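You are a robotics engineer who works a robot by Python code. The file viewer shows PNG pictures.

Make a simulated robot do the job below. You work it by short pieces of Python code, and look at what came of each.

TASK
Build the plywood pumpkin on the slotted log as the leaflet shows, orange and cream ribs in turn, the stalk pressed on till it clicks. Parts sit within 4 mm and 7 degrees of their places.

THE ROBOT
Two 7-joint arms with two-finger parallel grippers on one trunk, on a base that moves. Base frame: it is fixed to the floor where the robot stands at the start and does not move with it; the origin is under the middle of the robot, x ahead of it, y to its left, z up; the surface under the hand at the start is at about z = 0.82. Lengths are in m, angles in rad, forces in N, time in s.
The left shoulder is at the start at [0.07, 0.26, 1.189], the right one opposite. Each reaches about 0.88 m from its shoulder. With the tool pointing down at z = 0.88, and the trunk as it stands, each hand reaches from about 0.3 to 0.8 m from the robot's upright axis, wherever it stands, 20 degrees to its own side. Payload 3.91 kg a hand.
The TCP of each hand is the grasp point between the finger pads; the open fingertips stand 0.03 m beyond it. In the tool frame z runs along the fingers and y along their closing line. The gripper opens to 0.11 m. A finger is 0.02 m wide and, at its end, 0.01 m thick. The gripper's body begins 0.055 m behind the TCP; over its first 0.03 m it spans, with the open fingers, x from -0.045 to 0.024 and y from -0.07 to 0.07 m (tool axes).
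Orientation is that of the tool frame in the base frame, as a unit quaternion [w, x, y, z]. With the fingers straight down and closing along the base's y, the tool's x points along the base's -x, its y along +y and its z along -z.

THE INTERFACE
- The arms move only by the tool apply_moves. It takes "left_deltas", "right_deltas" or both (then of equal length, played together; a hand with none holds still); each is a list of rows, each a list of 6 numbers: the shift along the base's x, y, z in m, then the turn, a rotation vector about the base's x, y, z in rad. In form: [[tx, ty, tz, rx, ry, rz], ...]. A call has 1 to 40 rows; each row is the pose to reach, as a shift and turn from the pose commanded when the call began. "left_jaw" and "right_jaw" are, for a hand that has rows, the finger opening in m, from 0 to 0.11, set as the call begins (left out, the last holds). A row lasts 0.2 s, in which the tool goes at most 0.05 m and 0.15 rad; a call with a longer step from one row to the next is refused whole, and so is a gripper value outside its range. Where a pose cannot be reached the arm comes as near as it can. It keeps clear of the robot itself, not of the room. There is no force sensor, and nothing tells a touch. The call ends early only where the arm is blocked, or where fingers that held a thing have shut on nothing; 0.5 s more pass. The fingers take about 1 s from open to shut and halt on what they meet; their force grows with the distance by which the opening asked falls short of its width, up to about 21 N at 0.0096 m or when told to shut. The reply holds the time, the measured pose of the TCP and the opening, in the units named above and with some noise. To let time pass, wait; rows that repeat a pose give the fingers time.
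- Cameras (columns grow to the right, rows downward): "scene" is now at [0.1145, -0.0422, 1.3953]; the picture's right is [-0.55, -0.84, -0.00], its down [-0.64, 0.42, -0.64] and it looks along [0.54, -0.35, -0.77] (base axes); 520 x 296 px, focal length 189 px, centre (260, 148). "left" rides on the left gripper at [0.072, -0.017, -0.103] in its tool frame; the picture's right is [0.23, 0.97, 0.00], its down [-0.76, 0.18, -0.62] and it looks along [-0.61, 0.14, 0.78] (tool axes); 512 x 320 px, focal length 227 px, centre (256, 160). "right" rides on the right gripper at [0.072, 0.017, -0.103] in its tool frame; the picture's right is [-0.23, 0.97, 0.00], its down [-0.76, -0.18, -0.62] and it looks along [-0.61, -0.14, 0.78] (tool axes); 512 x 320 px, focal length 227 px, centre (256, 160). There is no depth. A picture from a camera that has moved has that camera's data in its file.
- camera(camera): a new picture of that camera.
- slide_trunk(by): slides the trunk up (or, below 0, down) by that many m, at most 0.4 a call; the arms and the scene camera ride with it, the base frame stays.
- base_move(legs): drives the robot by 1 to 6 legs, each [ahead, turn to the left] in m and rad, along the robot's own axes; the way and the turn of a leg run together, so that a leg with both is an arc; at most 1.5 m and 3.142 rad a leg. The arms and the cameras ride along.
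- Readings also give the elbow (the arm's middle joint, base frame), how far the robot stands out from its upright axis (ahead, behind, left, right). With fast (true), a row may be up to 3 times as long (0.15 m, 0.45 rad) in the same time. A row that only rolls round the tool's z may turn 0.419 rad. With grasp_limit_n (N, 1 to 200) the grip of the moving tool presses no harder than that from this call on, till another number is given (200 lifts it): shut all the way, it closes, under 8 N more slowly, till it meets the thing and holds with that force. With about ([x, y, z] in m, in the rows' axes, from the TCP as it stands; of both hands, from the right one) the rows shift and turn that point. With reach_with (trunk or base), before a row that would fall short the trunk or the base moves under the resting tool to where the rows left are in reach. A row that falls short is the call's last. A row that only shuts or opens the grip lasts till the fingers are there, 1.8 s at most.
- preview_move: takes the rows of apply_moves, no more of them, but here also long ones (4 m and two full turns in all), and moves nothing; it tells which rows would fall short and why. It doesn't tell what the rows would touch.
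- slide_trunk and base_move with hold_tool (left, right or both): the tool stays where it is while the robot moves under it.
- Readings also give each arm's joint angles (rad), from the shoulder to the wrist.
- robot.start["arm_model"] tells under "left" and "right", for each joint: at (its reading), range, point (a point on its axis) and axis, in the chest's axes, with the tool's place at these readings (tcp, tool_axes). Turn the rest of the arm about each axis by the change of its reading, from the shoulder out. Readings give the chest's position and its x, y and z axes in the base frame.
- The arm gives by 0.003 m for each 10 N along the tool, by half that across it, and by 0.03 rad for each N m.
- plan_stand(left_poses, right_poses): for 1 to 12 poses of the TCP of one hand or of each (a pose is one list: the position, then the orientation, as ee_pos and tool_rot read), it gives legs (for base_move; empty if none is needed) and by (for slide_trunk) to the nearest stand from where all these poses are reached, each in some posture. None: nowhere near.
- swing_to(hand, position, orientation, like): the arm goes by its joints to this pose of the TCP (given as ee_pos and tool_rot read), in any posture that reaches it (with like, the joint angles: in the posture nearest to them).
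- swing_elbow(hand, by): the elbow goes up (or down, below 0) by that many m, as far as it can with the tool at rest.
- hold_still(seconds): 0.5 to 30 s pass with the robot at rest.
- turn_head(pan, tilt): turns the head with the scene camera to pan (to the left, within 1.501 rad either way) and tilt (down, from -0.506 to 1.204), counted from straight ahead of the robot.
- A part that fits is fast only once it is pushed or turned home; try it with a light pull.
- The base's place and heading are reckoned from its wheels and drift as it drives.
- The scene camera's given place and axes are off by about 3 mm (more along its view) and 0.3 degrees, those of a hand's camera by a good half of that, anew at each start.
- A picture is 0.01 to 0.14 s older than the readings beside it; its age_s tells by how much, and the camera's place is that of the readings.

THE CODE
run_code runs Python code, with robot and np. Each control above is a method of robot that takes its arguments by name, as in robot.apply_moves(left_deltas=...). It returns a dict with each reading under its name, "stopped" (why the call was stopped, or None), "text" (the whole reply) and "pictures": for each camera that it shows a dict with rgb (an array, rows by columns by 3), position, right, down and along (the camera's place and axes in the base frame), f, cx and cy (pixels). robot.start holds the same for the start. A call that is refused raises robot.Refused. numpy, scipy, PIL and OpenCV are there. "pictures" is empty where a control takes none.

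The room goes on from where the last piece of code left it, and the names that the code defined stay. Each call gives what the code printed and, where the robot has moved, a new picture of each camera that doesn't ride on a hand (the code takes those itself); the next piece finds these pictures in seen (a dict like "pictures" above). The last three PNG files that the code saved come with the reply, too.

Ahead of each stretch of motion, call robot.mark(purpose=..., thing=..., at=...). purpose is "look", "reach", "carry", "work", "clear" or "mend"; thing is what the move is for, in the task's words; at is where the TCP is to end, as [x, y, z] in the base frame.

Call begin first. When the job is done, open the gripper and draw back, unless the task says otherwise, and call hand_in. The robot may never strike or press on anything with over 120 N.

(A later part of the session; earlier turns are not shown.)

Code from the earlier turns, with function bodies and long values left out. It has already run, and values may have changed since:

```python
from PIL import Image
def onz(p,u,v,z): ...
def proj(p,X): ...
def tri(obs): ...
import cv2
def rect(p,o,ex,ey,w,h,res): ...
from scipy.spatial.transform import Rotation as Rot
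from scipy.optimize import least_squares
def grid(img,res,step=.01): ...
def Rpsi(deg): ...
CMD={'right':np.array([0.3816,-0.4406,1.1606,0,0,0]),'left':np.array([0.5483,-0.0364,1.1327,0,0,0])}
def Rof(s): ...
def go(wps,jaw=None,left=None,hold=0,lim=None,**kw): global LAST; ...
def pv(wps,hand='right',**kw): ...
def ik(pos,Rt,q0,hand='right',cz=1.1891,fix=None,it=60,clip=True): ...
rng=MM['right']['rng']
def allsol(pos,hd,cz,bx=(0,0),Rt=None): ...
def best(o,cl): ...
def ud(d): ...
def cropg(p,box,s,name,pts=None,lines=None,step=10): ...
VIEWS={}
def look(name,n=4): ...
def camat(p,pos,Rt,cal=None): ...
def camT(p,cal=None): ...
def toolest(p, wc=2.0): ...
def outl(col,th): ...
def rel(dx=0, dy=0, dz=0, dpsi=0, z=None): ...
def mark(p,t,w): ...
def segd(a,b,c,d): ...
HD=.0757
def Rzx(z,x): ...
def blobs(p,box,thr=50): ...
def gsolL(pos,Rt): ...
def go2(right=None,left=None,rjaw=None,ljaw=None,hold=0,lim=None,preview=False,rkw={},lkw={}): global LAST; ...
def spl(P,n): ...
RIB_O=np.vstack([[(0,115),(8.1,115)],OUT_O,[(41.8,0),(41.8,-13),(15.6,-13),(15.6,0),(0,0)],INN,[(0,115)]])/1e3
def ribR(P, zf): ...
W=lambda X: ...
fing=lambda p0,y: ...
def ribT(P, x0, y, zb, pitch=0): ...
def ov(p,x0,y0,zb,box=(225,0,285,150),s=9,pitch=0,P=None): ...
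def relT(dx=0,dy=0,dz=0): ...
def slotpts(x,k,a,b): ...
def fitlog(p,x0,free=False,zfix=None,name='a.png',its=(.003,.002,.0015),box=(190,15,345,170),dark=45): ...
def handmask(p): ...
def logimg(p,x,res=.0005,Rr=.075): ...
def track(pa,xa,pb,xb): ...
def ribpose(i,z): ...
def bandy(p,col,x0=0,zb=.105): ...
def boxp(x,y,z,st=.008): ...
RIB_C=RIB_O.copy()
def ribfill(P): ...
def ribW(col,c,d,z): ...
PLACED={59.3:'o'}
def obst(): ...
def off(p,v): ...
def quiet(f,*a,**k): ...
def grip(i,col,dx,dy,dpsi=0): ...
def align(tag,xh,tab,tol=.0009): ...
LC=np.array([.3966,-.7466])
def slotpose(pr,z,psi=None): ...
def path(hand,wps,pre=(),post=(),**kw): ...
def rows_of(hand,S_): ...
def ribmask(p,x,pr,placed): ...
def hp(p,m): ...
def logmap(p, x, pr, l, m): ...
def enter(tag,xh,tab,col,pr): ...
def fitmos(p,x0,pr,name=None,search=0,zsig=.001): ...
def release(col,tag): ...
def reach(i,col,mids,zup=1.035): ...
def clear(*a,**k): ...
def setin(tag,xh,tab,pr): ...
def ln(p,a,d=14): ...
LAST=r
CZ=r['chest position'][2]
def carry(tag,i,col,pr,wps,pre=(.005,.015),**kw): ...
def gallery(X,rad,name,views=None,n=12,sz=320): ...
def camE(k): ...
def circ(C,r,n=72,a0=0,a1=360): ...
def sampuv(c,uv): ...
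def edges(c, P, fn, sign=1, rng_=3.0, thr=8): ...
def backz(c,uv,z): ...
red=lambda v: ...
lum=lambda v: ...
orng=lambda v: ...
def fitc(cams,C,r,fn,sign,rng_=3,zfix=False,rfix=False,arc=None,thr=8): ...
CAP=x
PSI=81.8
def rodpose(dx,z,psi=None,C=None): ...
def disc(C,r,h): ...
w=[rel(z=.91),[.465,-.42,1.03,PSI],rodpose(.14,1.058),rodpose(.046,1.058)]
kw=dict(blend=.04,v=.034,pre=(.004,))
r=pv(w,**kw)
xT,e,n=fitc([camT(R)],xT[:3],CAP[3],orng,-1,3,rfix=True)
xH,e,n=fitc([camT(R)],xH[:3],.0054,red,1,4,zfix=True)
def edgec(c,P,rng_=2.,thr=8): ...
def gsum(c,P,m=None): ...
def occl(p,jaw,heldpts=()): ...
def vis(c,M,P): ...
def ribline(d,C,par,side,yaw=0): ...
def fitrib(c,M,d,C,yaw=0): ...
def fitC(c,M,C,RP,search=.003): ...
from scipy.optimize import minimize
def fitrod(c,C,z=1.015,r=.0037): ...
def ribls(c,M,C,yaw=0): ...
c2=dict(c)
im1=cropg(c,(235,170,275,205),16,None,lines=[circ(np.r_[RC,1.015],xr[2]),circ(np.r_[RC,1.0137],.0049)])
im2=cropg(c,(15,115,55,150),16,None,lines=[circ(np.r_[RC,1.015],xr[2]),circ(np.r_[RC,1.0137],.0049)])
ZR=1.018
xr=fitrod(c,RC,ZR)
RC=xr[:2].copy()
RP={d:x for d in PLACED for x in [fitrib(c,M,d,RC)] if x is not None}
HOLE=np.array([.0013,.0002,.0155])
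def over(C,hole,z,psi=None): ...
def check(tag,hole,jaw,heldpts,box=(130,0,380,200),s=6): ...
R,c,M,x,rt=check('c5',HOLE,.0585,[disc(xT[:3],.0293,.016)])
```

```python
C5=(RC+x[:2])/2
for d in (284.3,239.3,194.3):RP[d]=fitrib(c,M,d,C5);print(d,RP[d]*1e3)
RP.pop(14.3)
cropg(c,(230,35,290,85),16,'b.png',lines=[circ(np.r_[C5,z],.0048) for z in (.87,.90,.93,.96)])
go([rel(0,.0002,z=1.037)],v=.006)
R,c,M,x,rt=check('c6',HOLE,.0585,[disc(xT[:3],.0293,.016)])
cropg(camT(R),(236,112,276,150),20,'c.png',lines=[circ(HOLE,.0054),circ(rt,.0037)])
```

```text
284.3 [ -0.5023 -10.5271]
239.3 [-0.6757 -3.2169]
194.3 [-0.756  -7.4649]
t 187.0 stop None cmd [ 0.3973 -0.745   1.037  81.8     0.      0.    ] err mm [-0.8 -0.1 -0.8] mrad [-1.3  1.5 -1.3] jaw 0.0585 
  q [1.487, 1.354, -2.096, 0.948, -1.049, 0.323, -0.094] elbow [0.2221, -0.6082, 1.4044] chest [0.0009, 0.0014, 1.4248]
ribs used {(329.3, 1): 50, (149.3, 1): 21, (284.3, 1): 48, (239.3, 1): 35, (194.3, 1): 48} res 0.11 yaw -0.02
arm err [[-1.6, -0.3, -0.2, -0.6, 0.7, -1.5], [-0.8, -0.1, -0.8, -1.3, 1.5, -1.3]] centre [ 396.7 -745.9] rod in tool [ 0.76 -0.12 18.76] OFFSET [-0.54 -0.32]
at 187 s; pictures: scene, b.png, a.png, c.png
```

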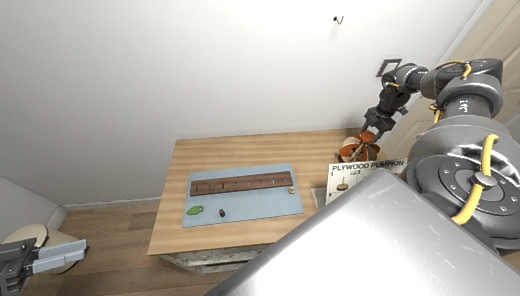

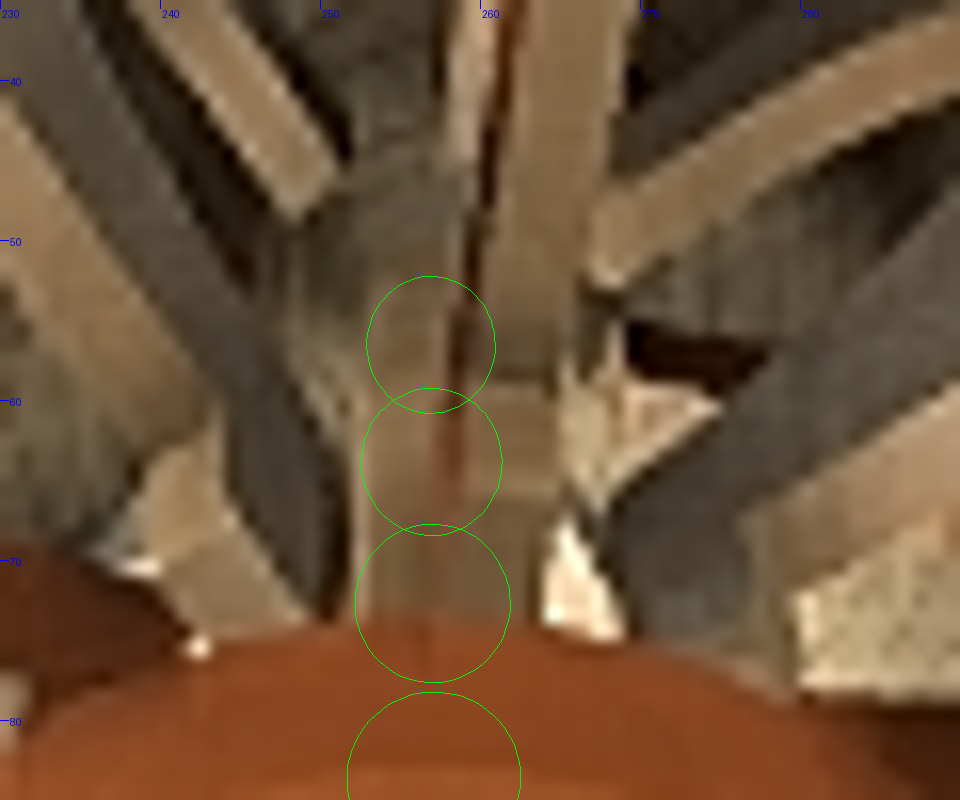

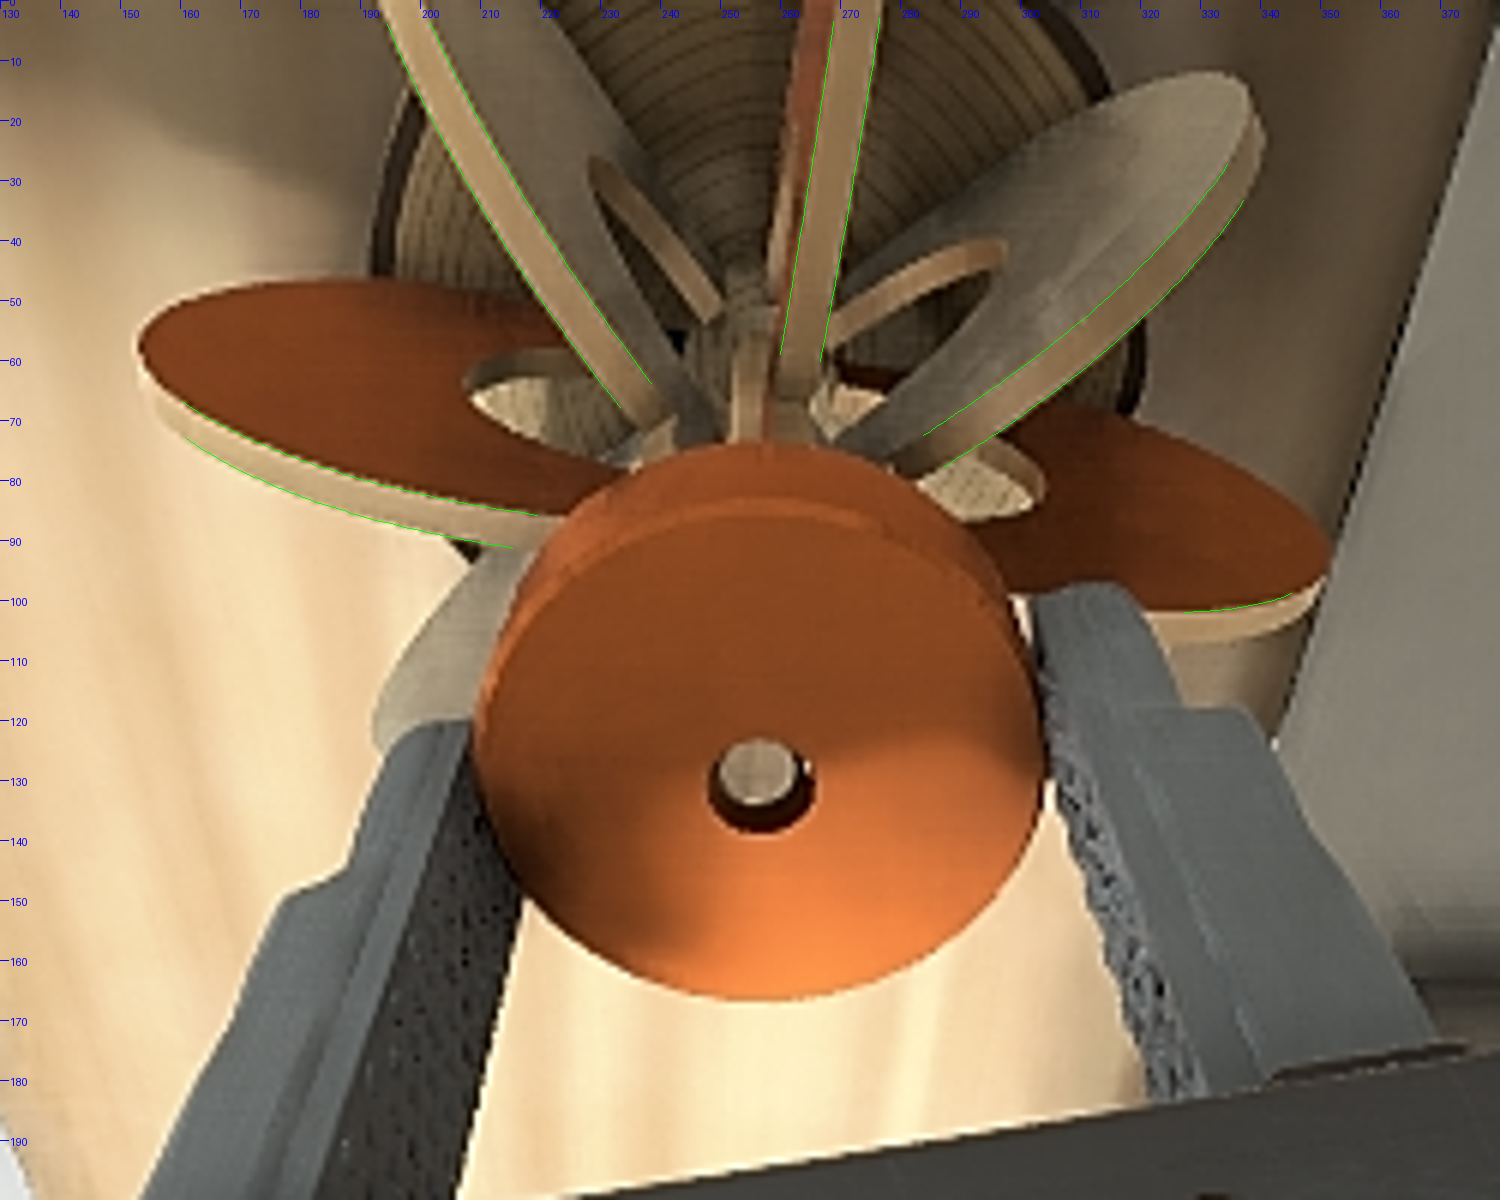

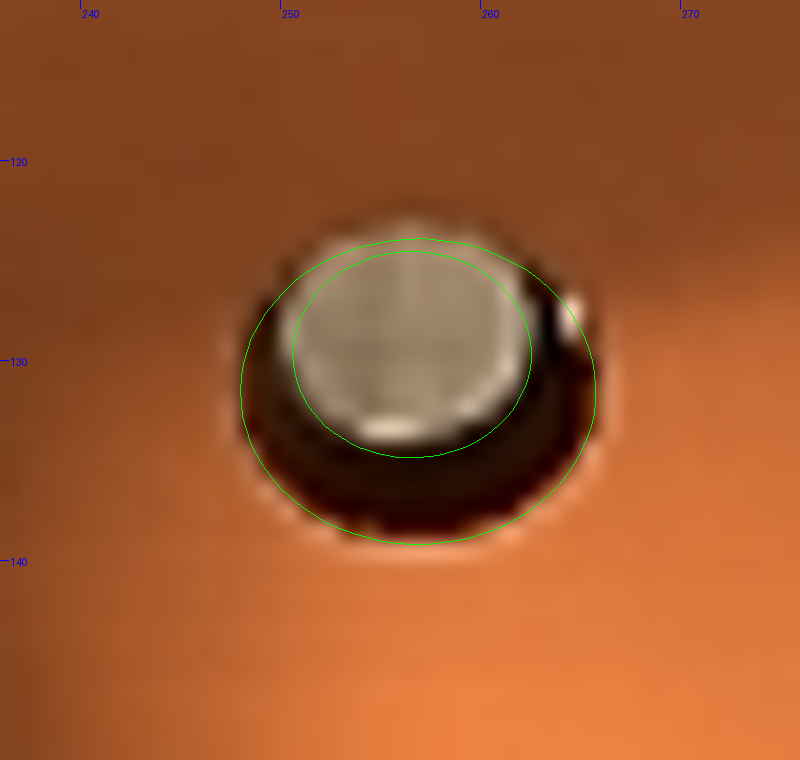

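```python
go([rel(0,-.0002,z=1.012),rel(0,-.0002,z=1.0035)],v=.007)
R,c,M,x,rt=check('c7',HOLE,.0585,[disc(xT[:3],.0293,.016)],box=(120,0,400,200),s=5)
print(fitc([camT(R)],xT[:3],CAP[3],orng,-1,3,rfix=True))
```

```text
t 188.7 stop None cmd [ 0.3975 -0.7451  1.0035 81.8     0.      0.    ] err mm [-0.7  0.6 -0.5] mrad [-1.3  1.5  0.2] jaw 0.0585 
  q [1.354, 1.307, -2.091, 0.901, -0.929, 0.377, -0.044] elbow [0.2348, -0.6014, 1.383] chest [0.0009, 0.0013, 1.4248]
ribs used {(329.3, 1): 49, (284.3, 1): 45, (239.3, 1): 34, (194.3, 1): 43} res 0.2 yaw 0.02
arm err [[-0.2, -1.1, 0.4, -2.1, 0.5, 0.8], [-0.7, 0.6, -0.5, -1.3, 1.5, 0.2]] centre [ 396.7 -746.2] rod in tool [  1.11   0.41 -14.51] OFFSET [-0.19  0.21]
(array([ 0.0008, -0.0001,  0.0175,  0.0293]), np.float64(0.2504561812629539), 48)
at 189 s; pictures: scene, a.png
```

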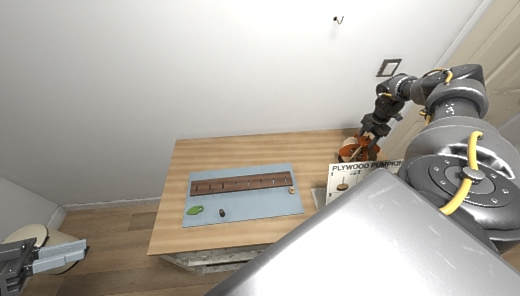

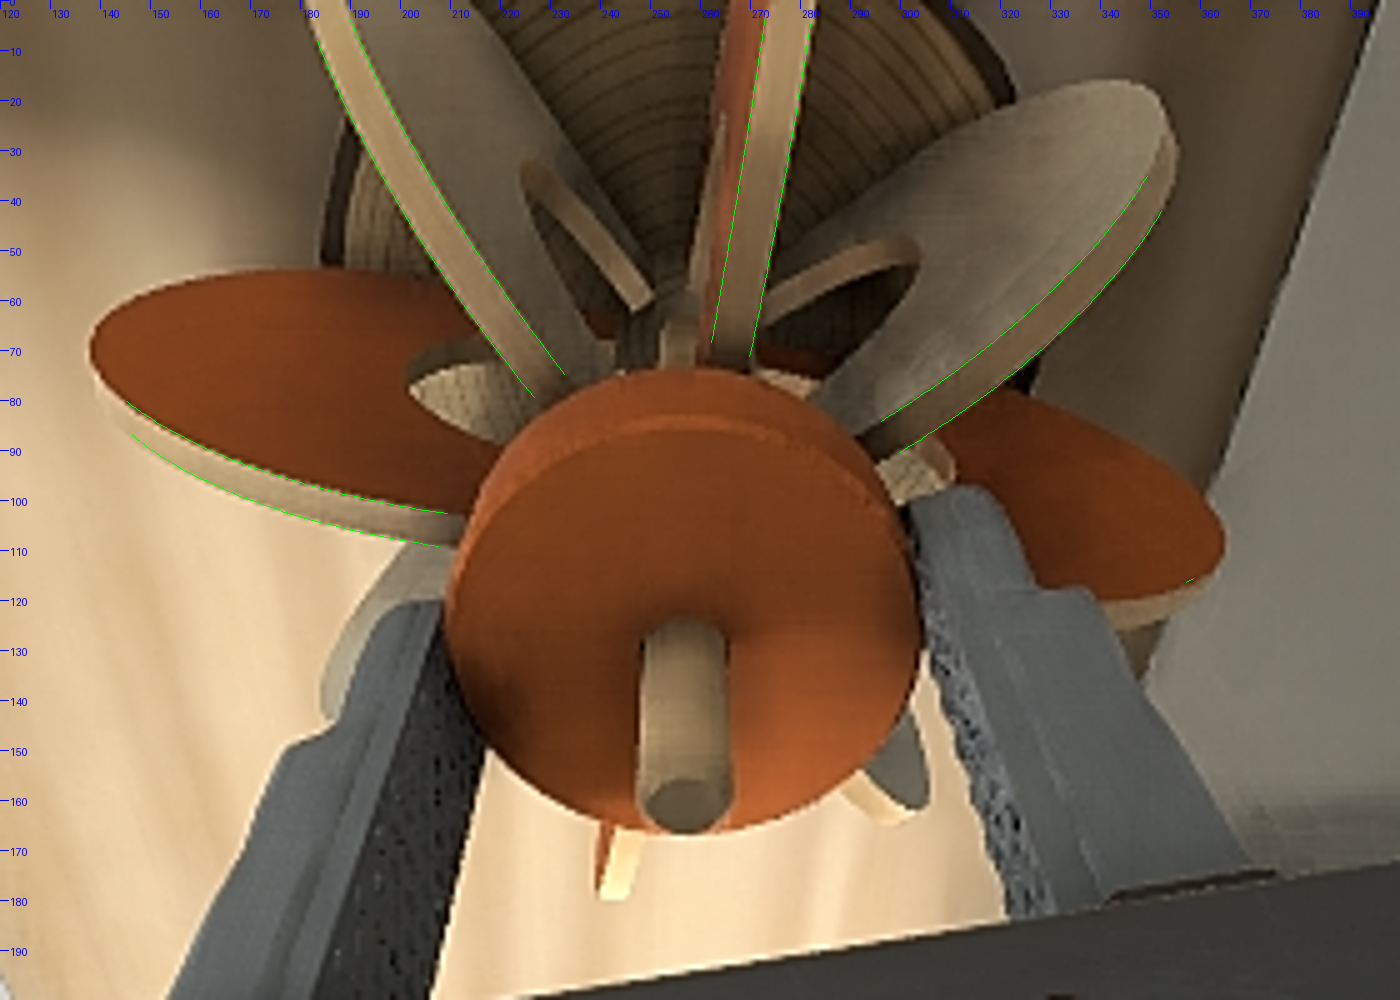

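```python
mark('work','orange cap',rel(z=.9955))
go([rel(z=.9955)],v=.004)
R,c,M,x,rt=check('c8',HOLE,.0585,[disc(xT[:3],.0293,.016)],box=(120,0,400,200),s=5)
print(fitc([camT(R)],xT[:3],CAP[3],orng,-1,3,rfix=True))
def rodz(R,xy,z0):
    c=camT(R);g=np.arange(-.006,.0061,.0002)
    return max(((a,z0+b) for a in np.arange(-.001,.0011,.0002) for b in g),key=lambda q:gsum(c,circ([xy[0],xy[1]+q[0],q[1]],.0035,48)))
for k,z0 in (('c7',-.0145),('c8',-.021)):print(k,rodz(VIEWS[k],HOLE,z0))
Image.fromarray(np.hstack([cropg(camT(VIEWS[k]),(225,60,290,185),8,None) for k in ('c7','c8')])).save('b.png')
```

```text
t 189.7 stop None cmd [ 0.3975 -0.7451  0.9955 81.8     0.      0.    ] err mm [-0.9  1.8  4.4] mrad [-4.5 -3.9 -2.6] jaw 0.0585 
  q [1.335, 1.302, -2.087, 0.89, -0.911, 0.384, -0.037] elbow [0.2357, -0.6021, 1.3804] chest [-0.0003, 0.0012, 1.4249]
ribs used {(329.3, 1): 50, (284.3, 1): 44, (239.3, 1): 33, (194.3, 1): 42} res 0.2 yaw 0.02
arm err [[-0.5, -0.4, 4.6, -3.3, -3.4, -2.3], [-0.9, 1.8, 4.4, -4.5, -3.9, -2.6]] centre [ 396.8 -747.5] rod in tool [  2.84  -0.09 -20.25] OFFSET [ 1.54 -0.29]
(array([ 0.0009, -0.    ,  0.0172,  0.0293]), np.float64(0.2916235882016258), 44)
c7 (np.float64(-0.0002000000000000001), np.float64(-0.013500000000000012))
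c8 (np.float64(-0.001), np.float64(-0.01600000000000002))
at 190 s; pictures: scene, a.png, b.png
```

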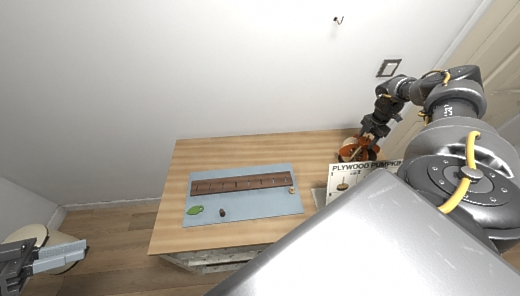

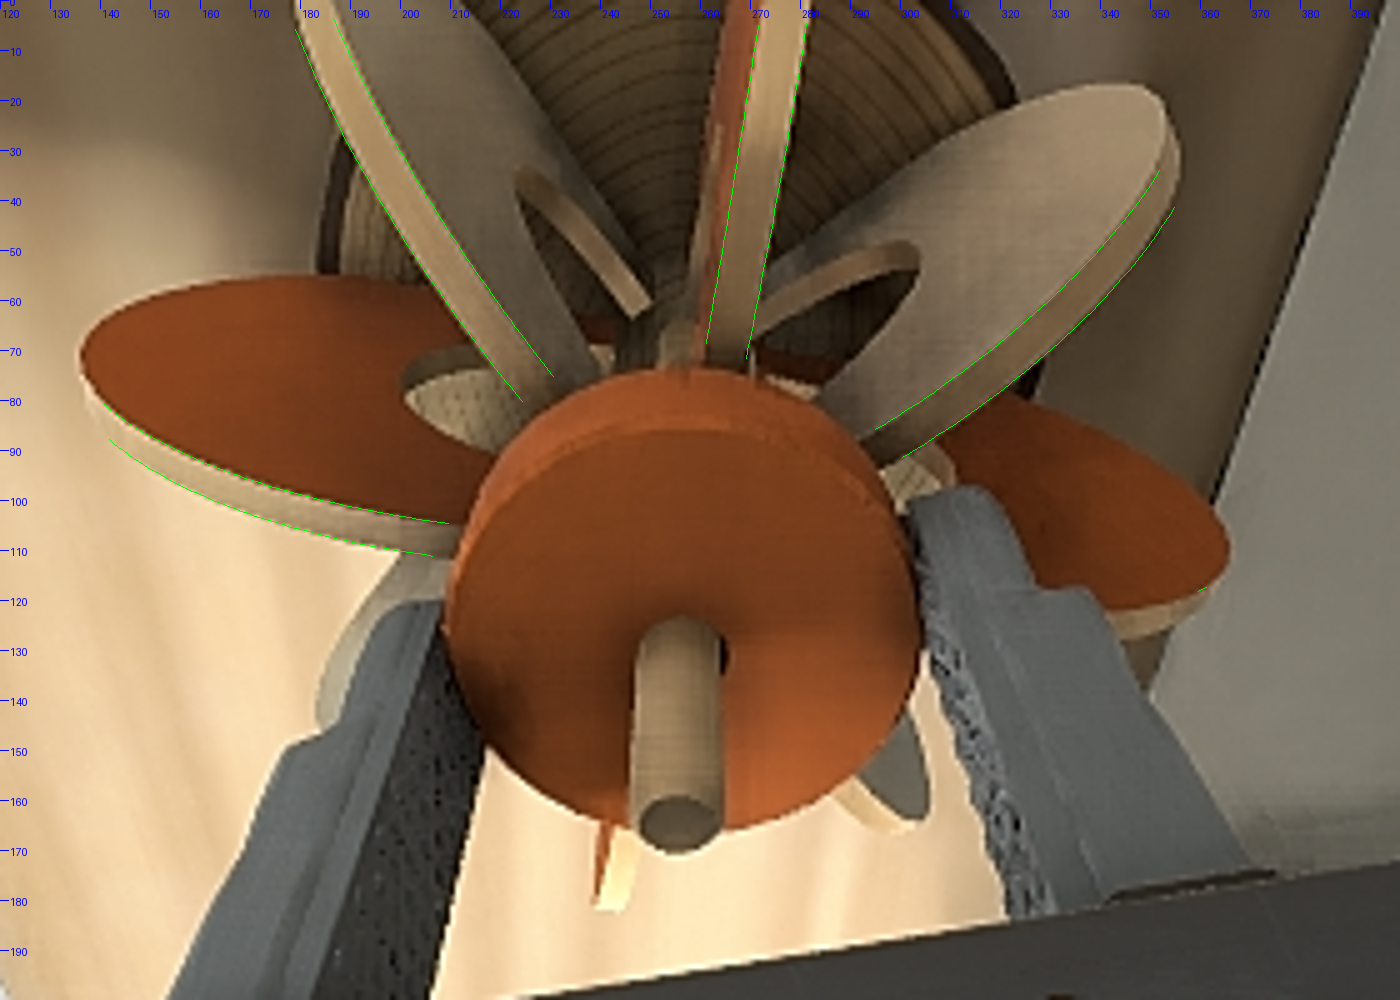

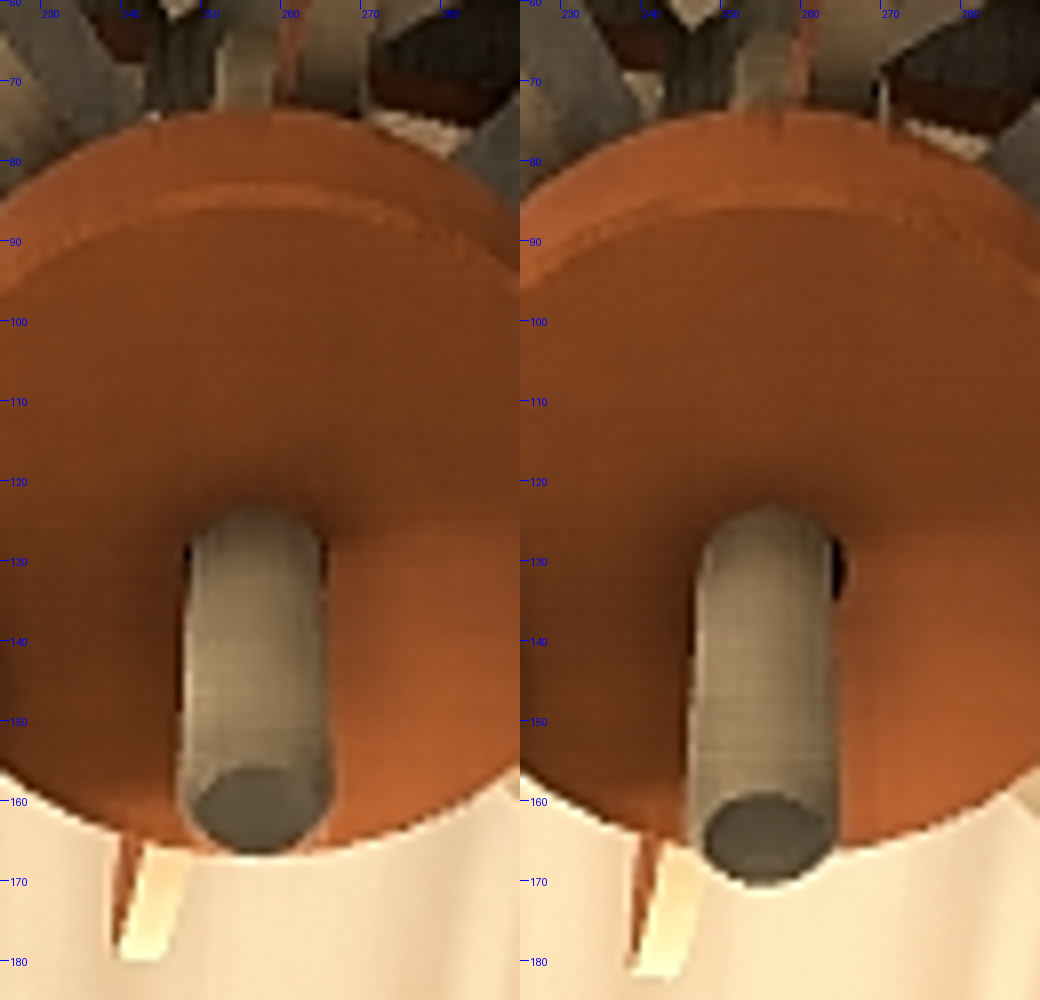

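```python
mark('clear','orange cap',rel(z=1.05))
go([rel(z=.9995)],jaw=.07)
R=look('c9');c=camE('c9')
cropg(c,(120,0,400,200),4,'a.png')
ims=[]
for k in ('g3b','g4b','g7a'):
    im=rect(camE(k),[.49,.11,.835],[1,0,0],[0,-1,0],.07,.09,.00015);ims.append(np.array(grid(im,.00015)))
Image.fromarray(np.hstack(ims)).save('b.png')
```

```text
t 190.5 stop None cmd [ 0.3975 -0.7451  0.9995 81.8     0.      0.    ] err mm [-1.2  1.9  0.5] mrad [-1.1  4.3 -4.1] jaw 0.0703 
  q [1.339, 1.3, -2.089, 0.888, -0.923, 0.386, -0.04] elbow [0.2353, -0.6015, 1.3822] chest [0.0003, 0.0008, 1.4252]
at 191 s; pictures: scene, a.png, b.png
```

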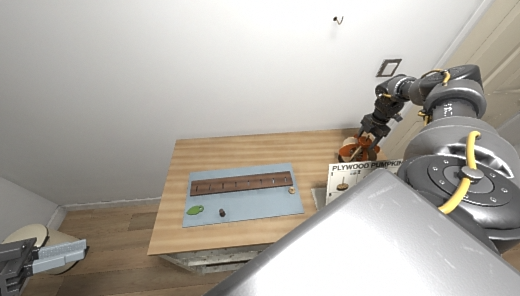

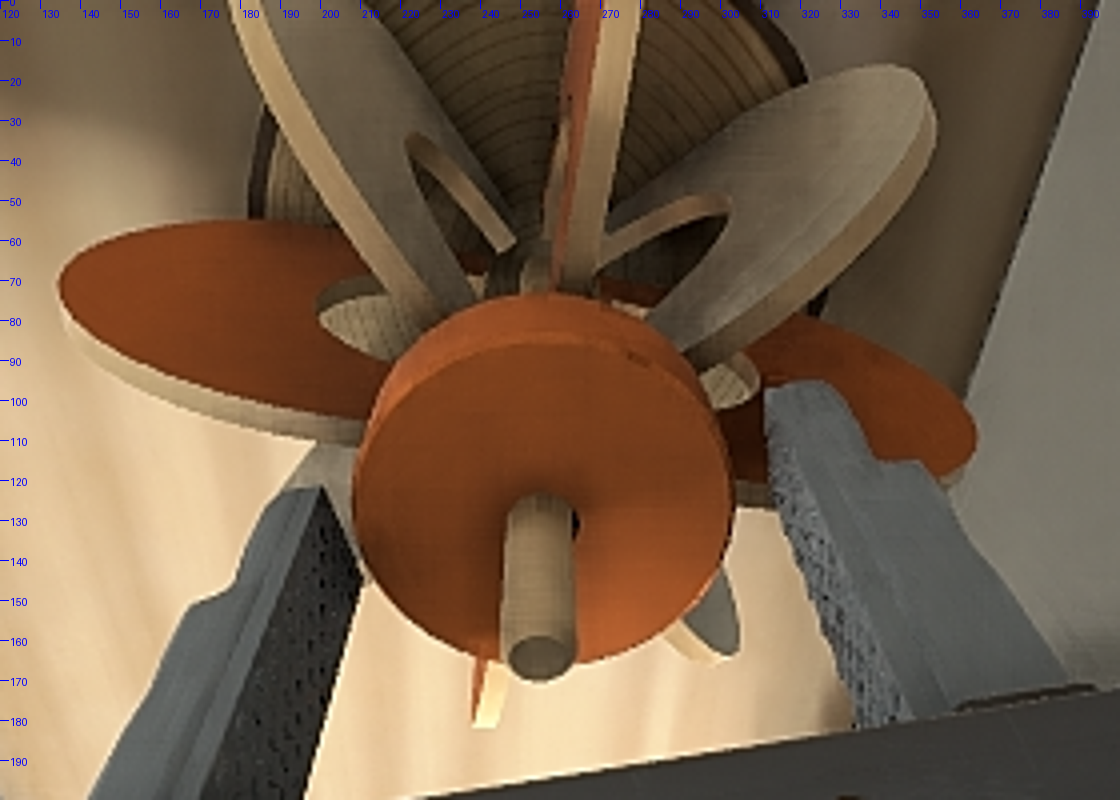

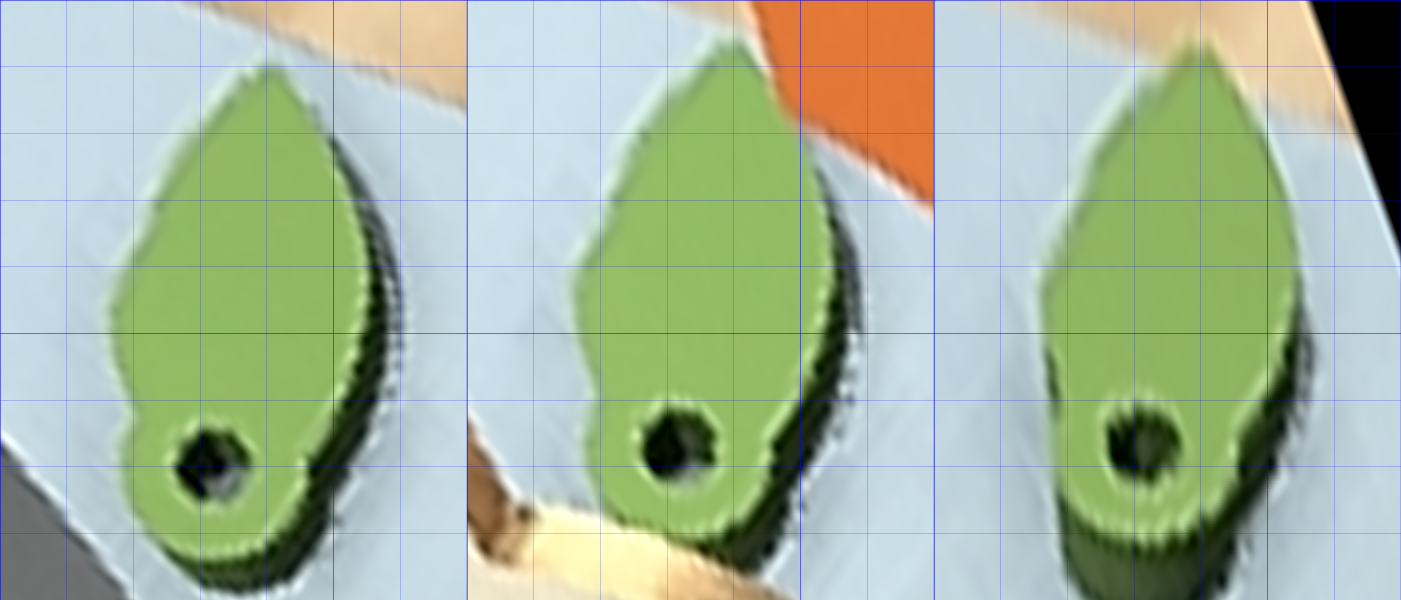

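```python
xc,e,n=fitc([c],np.r_[RC,.983],CAP[3],orng,-1,3,rfix=True);print('cap rim',xc,e,n)
LG=np.array([.5217,.042])+.0245*ud(81.8)[:2]
w=[rel(z=1.035),rodpose(.12,1.045),[.475,-.42,1.03,PSI],[*LG,.925,PSI],[*LG,.88,PSI]]
kw=dict(blend=.025,v=.042)
r=pv(w+[[*LG,.859,PSI]],**kw);clear(w,None,.07,blend=.025)
S_=path('right',w+[[*LG,.859,PSI]],**kw);print([float(round(best(allsol(s[:3],HD,CZ,Rt=Rof(s)),'n-'),2)) for s in S_]);print(rng)
```

```text
cap rim [ 0.3971 -0.7461  0.9829  0.0293] 0.17261084354194128 45
24 every row is in reach
   ('fing', 'p149.3') 0.0105 [ 0.397 -0.745  1.003 81.8  ]
   ('fing', 'p14.3') 0.0107 [ 0.397 -0.745  1.003 81.8  ]
   ('fing', 'p194.3') 0.0116 [ 0.397 -0.745  1.003 81.8  ]
   ('fing', 'p329.3') 0.0118 [ 0.397 -0.745  1.003 81.8  ]
   ('fing', 'p104.3') 0.0274 [ 0.397 -0.745  1.003 81.8  ]
   ('hand', 'leaflet') 0.0582 [ 0.457 -0.48   1.034 81.8  ]
[0.47, 0.37, 0.37, 0.37, 0.37, 0.37, 0.37, 0.37, 0.37, 0.37, 0.39, 0.41, 0.43, 0.44, 0.45, 0.46, 0.46, 0.46, 0.46, 0.38, 0.28, 0.17, 0.07, 0.02]
[[-1.1519  2.9671]
 [-0.4014  2.5656]
 [-2.5656  2.5656]
 [ 0.0349  2.5133]
 [-1.4661  1.4661]
 [-2.0071  2.0071]
 [-3.002   3.002 ]]
at 191 s; pictures: scene
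```

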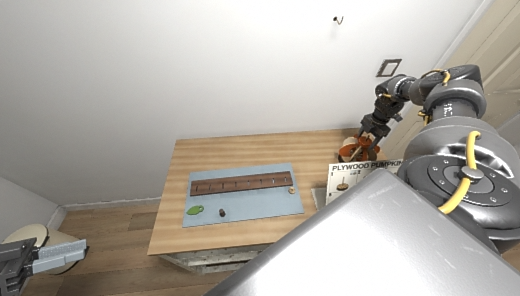

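```python
o=[x for x in allsol([*LG,.859],HD,CZ,Rt=Rpsi(PSI)) if x[0]=='n-'];print([np.round(x[2],2).tolist() for x in o[::3]])
mark('reach','green leaf',[*LG,.8593]);go(w,hold=1,**kw)
R=look('l1',6);c=camE('l1');print(toolest(R)[2]*1e3)
cropg(c,(130,20,400,220),4,'a.png')
Image.fromarray(grid(rect(c,[.49,.11,.8355],[1,0,0],[0,-1,0],.07,.09,.00015),.00015)).save('b.png')
grn=lambda v:v[...,1]-v[...,2]
print(fitc([c],[.5217,.042,.8355],.0054,grn,1,5,zfix=True))
print(fitc([camE(k) for k in('l1','g3b','g4b','g7a','g6a','g2a2')],[.5217,.042,.8355],.0054,grn,1,4))
```

```text
[[-1.86, -2.6, -0.15, 0.81, 0.0, 0.52, 2.35], [1.28, -0.47, -3.01, 0.78, -0.3, 0.5, 2.06], [1.22, -0.41, -2.71, 0.69, -0.6, 0.43, 1.74], [1.12, -0.38, -2.35, 0.48, -0.9, 0.27, 1.35], [-1.87, -2.56, -0.35, 0.79, 0.2, 0.51, 2.54], [-1.94, -2.51, -0.69, 0.73, 0.5, 0.46, 2.84], [-2.05, -2.5, -1.12, 0.57, 0.8, 0.34, 3.2]]
t 195.8 stop None cmd [ 0.5252  0.0662  0.88   81.8     0.      0.    ] err mm [-0.6  4.  -0. ] mrad [-0.9  7.2 -4.1] jaw 0.0703 
  q [1.122, -0.332, -2.032, 0.497, -1.061, 0.051, 1.161] elbow [0.386, -0.0817, 1.2612] chest [0.0006, 0.0003, 1.4246]
[[-0.8315  2.0482  1.4148  0.0139  6.9608 -2.0223]
 [-0.5944  3.9505 -0.     -0.9053  7.156  -4.1341]]
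(array([0.5235, 0.0404, 0.8355, 0.0056]), np.float64(0.07623389867966474), 73)
(array([0.5226, 0.0397, 0.837 , 0.0051]), np.float64(0.3415287145906313), 428)
at 196 s; pictures: scene, a.png, b.png
```

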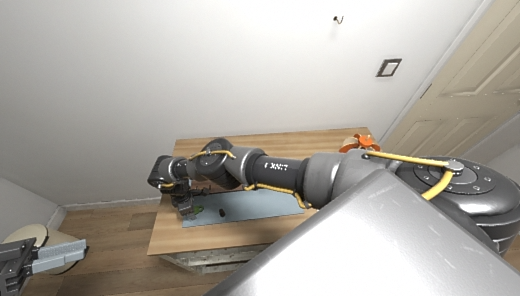

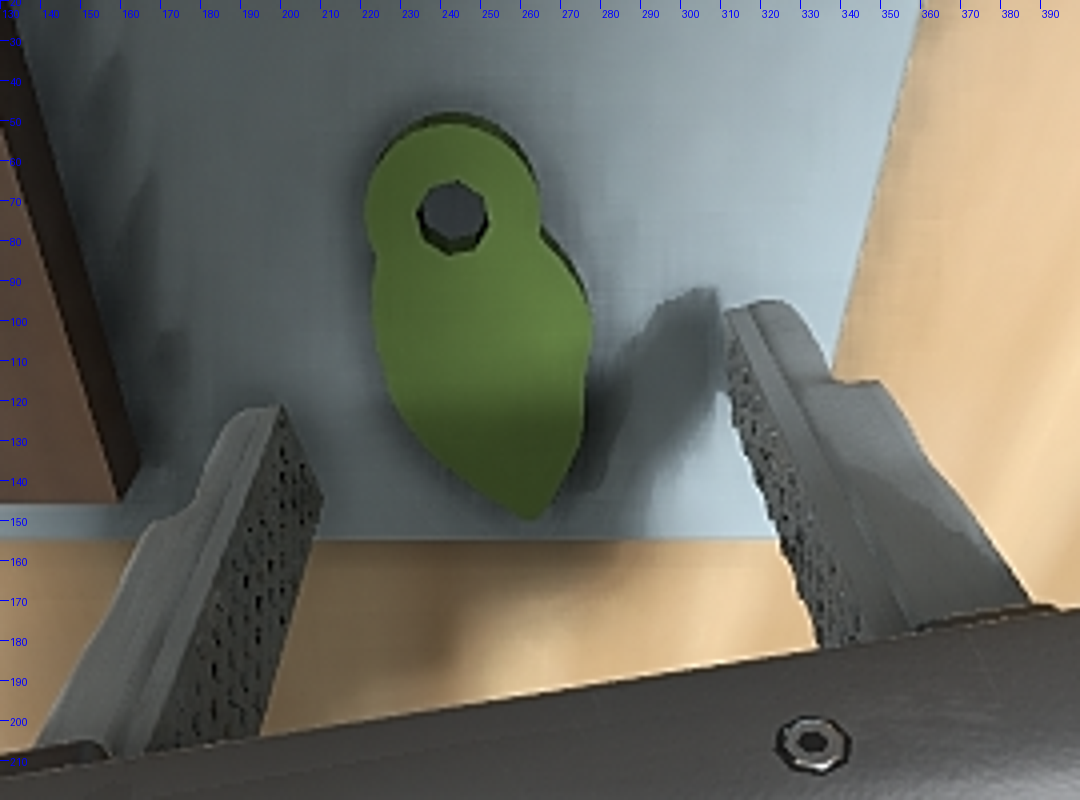

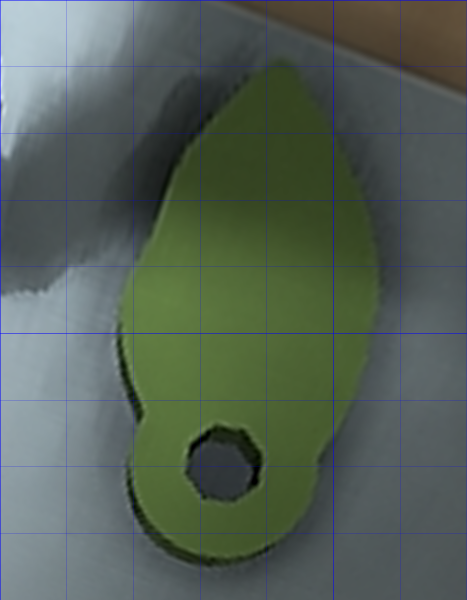

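```python
ZL=.8365;res=.0001
pos,Rt,e=toolest(R,wc=.3);c=camat(R,pos,Rt)
xh_,_,_=fitc([c],[.5232,.041,ZL],.0054,grn,1,5,zfix=True);print(xh_)
o=xh_[:3]+.07*ud(81.8)-.03*ud(-8.2)
im=rect(c,o,ud(-8.2),-ud(81.8),.06,.09,res);g=cv2.GaussianBlur(im.astype(np.float32),(0,0),3)
m=((g[...,1]-g[...,2])/(g[...,1]+10)>.24).astype(np.uint8)
cs,_=cv2.findContours(m,cv2.RETR_EXTERNAL,cv2.CHAIN_APPROX_NONE);K=max(cs,key=len)[:,0]
LEAF=np.c_[.07-K[:,1]*res,K[:,0]*res-.03]  # along leaf, to the right
for a in range(-12,13,2):
    n=np.array([-np.sin(np.radians(a)),np.cos(np.radians(a))]);t=np.array([n[1],-n[0]]);s=LEAF@n;al=LEAF@t
    print(a,round(np.ptp(s)*1e3,2),'right contact',np.round(np.percentile(al[s>s.max()-.00015],[0,100])*1e3,1),'left',np.round(np.percentile(al[s<s.min()+.00015],[0,100])*1e3,1),'mid',round((s.max()+s.min())/2*1e3,2))
print('tip',LEAF[LEAF[:,0].argmax()])
im=im.copy();cv2.drawContours(im,[K],-1,(255,0,0),1);Image.fromarray(grid(im,res)).save('b.png')
cT=camT(R)
for uv in [(200,121),(210.5,144),(311,98),(310,118)]:print(uv,onz(cT,*uv,.03))
```

```text
[0.5229 0.0413 0.8365 0.0056]
-12 39.31 right contact [24.6 29.9] left [-2.7 19.9] mid 5.24
-10 39.07 right contact [25.2 29.4] left [17.2 19.5] mid 4.45
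-8 38.79 right contact [25.9 28.8] left [16.9 20.7] mid 3.67
-6 38.46 right contact [26.2 28.7] left [16.9 20.9] mid 2.88
-4 38.13 right contact [26.3 29.4] left [16.6 22.7] mid 2.07
-2 37.81 right contact [24.9 29.6] left [16.4 22.8] mid 1.22
0 37.5 right contact [23.9 30.3] left [18. 23.] mid 0.35
2 37.39 right contact [23.7 29.5] left [19.5 22.3] mid -0.47
4 37.3 right contact [18.4 27.1] left [18.9 22.3] mid -1.25
6 37.34 right contact [19.  21.2] left [18.8 22.6] mid -1.95
8 37.34 right contact [15.5 21.4] left [18.5 22.3] mid -2.65
10 37.4 right contact [15.5 21.3] left [18.2 22.2] mid -3.32
12 37.52 right contact [15.7 17.6] left [17.7 37.5] mid -3.96
tip [ 0.0606 -0.0002]
(200, 121) [ 0.0092 -0.0365  0.03  ]
(210.5, 144) [-0.0098 -0.0362  0.03  ]
(311, 98) [0.0087 0.0361 0.03  ]
(310, 118) [-0.005   0.0343  0.03  ]
at 196 s; pictures: b.png
```

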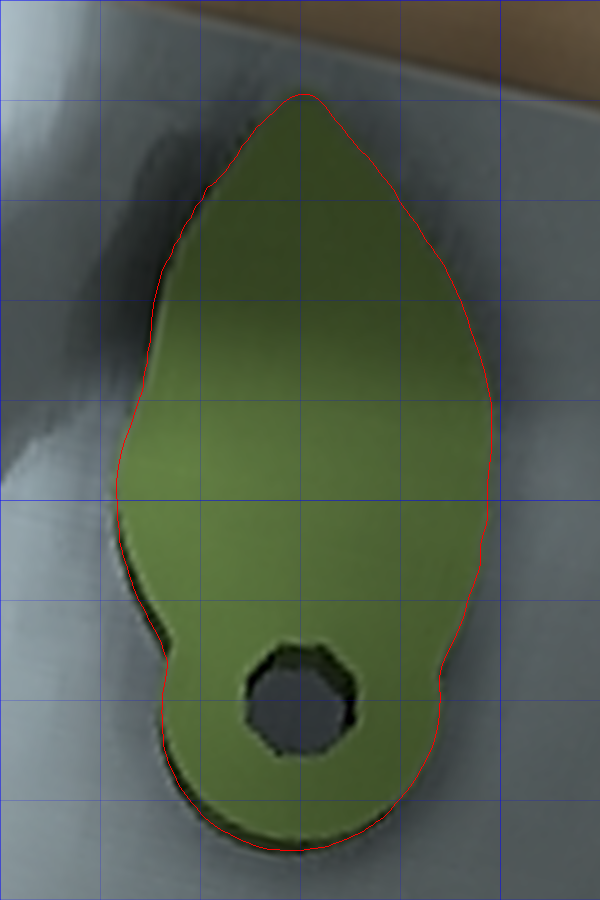

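```python
G=xh_[:2]+(.022*ud(77.8)-.00125*ud(-12.2))[:2]+[.0003,-.0008]
w=[[*G,.8595,77.8]]
r=pv(w,v=.012,post=(.0015,));assert 'every row' in r['text']
go(w,v=.012,post=(.0015,),jaw=.052)
R=look('l2',6);pos,Rt,e=toolest(R);print(e*1e3)
zl=pos[2]-ZL
xl,e_,n=fitc([camT(R)],[.022,-.001,zl],.0055,grn,1,6,zfix=True);print(xl,e_,n)
def leafT(h,a):
    t=-ud(a);rr=-ud(a+90);return np.asarray(h)+LEAF[:,:1]*t+LEAF[:,1:]*rr
cropg(camT(R),(170,40,350,200),6,'a.png',lines=[leafT(xl[:3],-4),circ(xl[:3],xl[3])])
```

```text
5 every row is in reach
t 198.9 stop None cmd [ 0.5267  0.0623  0.8595 77.8     0.      0.    ] err mm [-1.3  0.3 -0.1] mrad [ 4.1 -1.9  0.4] jaw 0.0523 
  q [0.808, -0.23, -0.819, 0.487, -0.93, -1.019, 0.318] elbow [0.3549, -0.1264, 1.1899] chest [0.0006, 0.0004, 1.4248]
[[-0.2619  0.0253 -0.0101  2.4012 -0.8943  2.7043]
 [-1.269   0.297  -0.1     4.069  -1.8574  0.3629]]
[ 0.022  -0.0014  0.023   0.0056] 0.11416637148097072 73
at 199 s; pictures: scene, a.png
```

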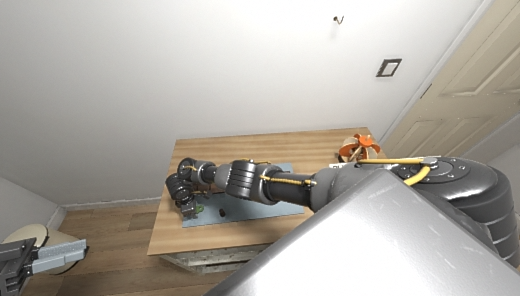

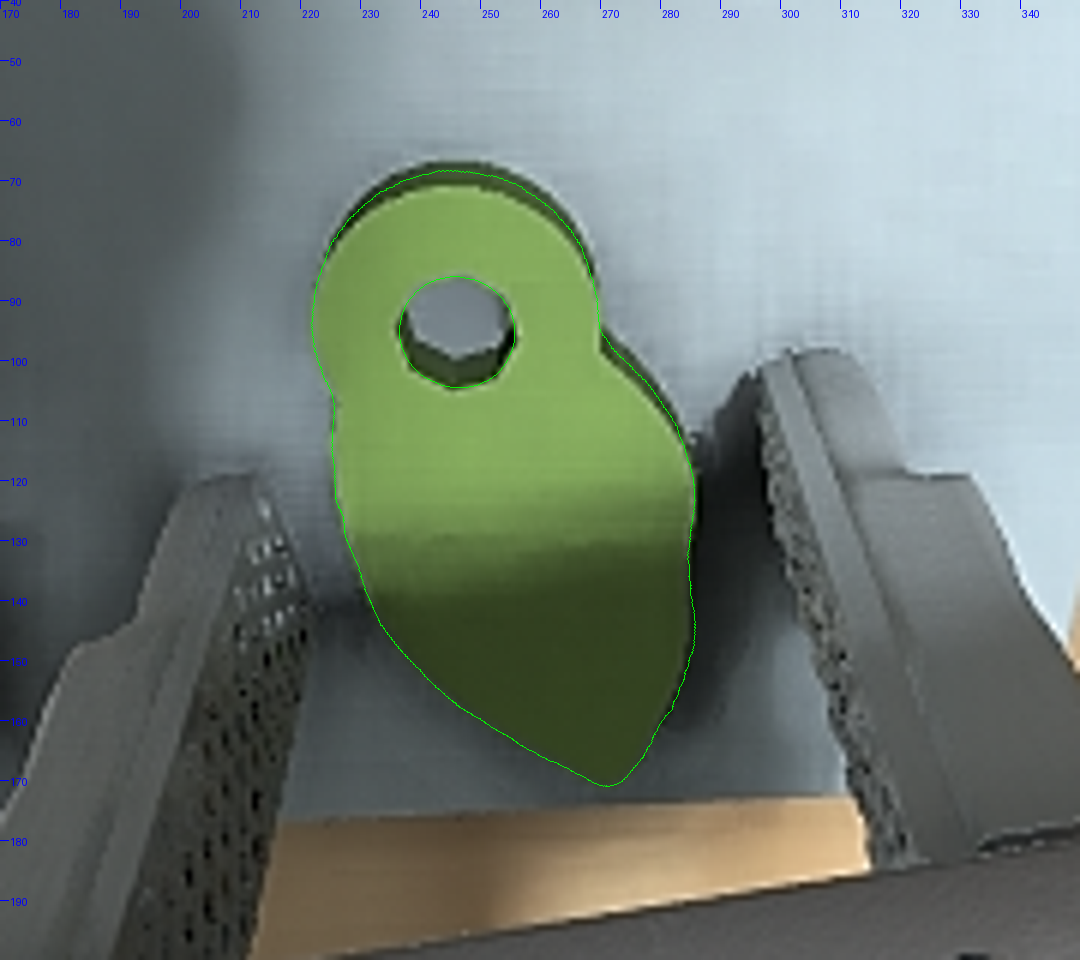

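```python
go([rel()],jaw=0.0,hold=1)
R=look('l3',6);pos,Rt,e=toolest(R);print(e*1e3)
xl,e_,n=fitc([camT(R)],xl[:3],.0055,grn,1,6,zfix=True);print(xl,e_,n)
def leafang(R,h):return max(np.arange(-14,6,.25),key=lambda a:gsum(camT(R),leafT(h,a)[::10]))
la=leafang(R,xl[:3]);print('leaf angle in tool',la)
cropg(camT(R),(170,40,350,200),6,'a.png',lines=[leafT(xl[:3],la),circ(xl[:3],xl[3]),circ(xl[:3]+[0,0,.008],xl[3])])
HL=xl[:3].copy();psl=209.3+la
LP=np.vstack([leafT(HL+[0,0,z],la)[::30] for z in(0,.008)])
end=over(RC,HL,1.054,psl)
w=[rel(z=.915),[.485,-.42,1.03,150],off(end,[.012,.07,.008]),off(end,[0,0,.006]),end]
kw=dict(blend=.03,v=.034,pre=(.004,))
r=pv(w,**kw);clear(w,LP,.037,blend=.03);print({k:v for k,v in r.items() if k not in('pictures','text')})
```

```text
t 200.1 stop None cmd [ 0.5267  0.0623  0.8595 77.8     0.      0.    ] err mm [-0.9  1.  -0.8] mrad [ 2.8 -0.3  0.4] jaw 0.0366 
  q [0.81, -0.234, -0.819, 0.476, -0.923, -1.016, 0.311] elbow [0.3586, -0.1245, 1.1921] chest [0.0005, 0.0005, 1.4248]
[[-1.0563 -0.1389 -0.1541  1.2693 -1.9039  1.19  ]
 [-0.869   0.997  -0.8     2.8129 -0.3006  0.3629]]
[ 0.022  -0.0012  0.023   0.0056] 0.06460384787017846 73
leaf angle in tool -3.5
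30 every row is in reach
   ('held', 'rod') 0.0146 [  0.381  -0.739   1.06  205.8  ]
   ('fing', 'rod') 0.0158 [  0.383  -0.73    1.061 205.8  ]
   ('held', 'p104.3') 0.048 [  0.378  -0.757   1.054 205.8  ]
   ('held', 'p329.3') 0.048 [  0.378  -0.757   1.054 205.8  ]
   ('held', 'p284.3') 0.048 [  0.378  -0.757   1.054 205.8  ]
{'stopped': None, 'every row is in reach': ''}
at 200 s; pictures: scene, a.png
```

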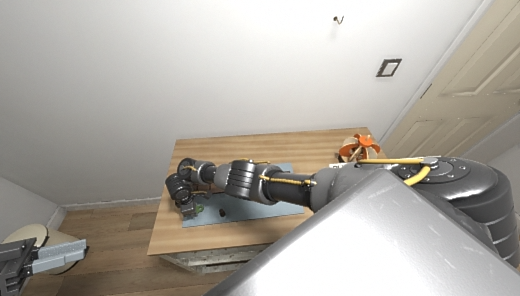

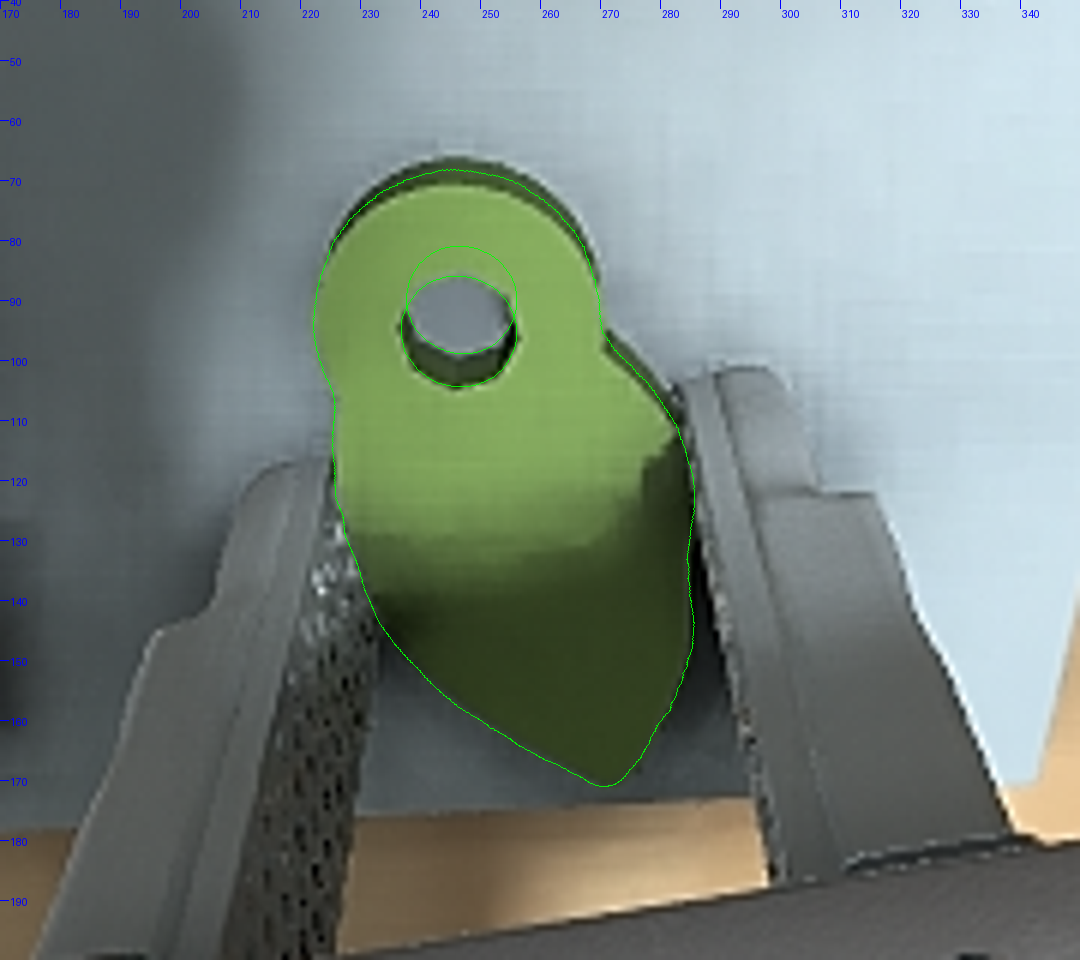

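```python
S_=path('right',w,**kw);q=np.array(LAST['right_joint angles']);Rz=Rot.from_euler('z',-HD).as_matrix();O=obst()
for s in S_:
    q2,J=ik(Rz@s[:3],Rz@Rof(s),q,'right',CZ)
    if q2 is None:print('fail',s);break
    q=q2;J=J@Rz;seg=np.vstack([np.linspace(J[i],J[i+1],10) for i in range(len(J)-2)])
    print(np.round(s[:4],2),np.round(q,2),'elbow',np.round(J[3],2),'d leaflet',round(O['leaflet'].query(seg)[0].min(),3))
```

```text
[ 0.53  0.06  0.86 77.8 ] [ 0.81 -0.23 -0.81  0.49 -0.95 -1.03  0.33] elbow [ 0.36 -0.13  1.19] d leaflet 0.319
[ 0.53  0.06  0.88 77.8 ] [ 0.81 -0.22 -0.79  0.55 -1.02 -1.07  0.39] elbow [ 0.36 -0.13  1.19] d leaflet 0.315
[ 0.53  0.06  0.9  78.14] [ 0.82 -0.2  -0.73  0.64 -1.18 -1.14  0.52] elbow [ 0.36 -0.14  1.19] d leaflet 0.31
[ 0.52  0.04  0.92 81.88] [ 0.8  -0.15 -0.66  0.76 -1.41 -1.2   0.62] elbow [ 0.37 -0.16  1.18] d leaflet 0.292
fail [ 0.5216  0.0032  0.9291 86.6519  0.      0.    ]
at 200 s; pictures: none, as the robot has not moved
```

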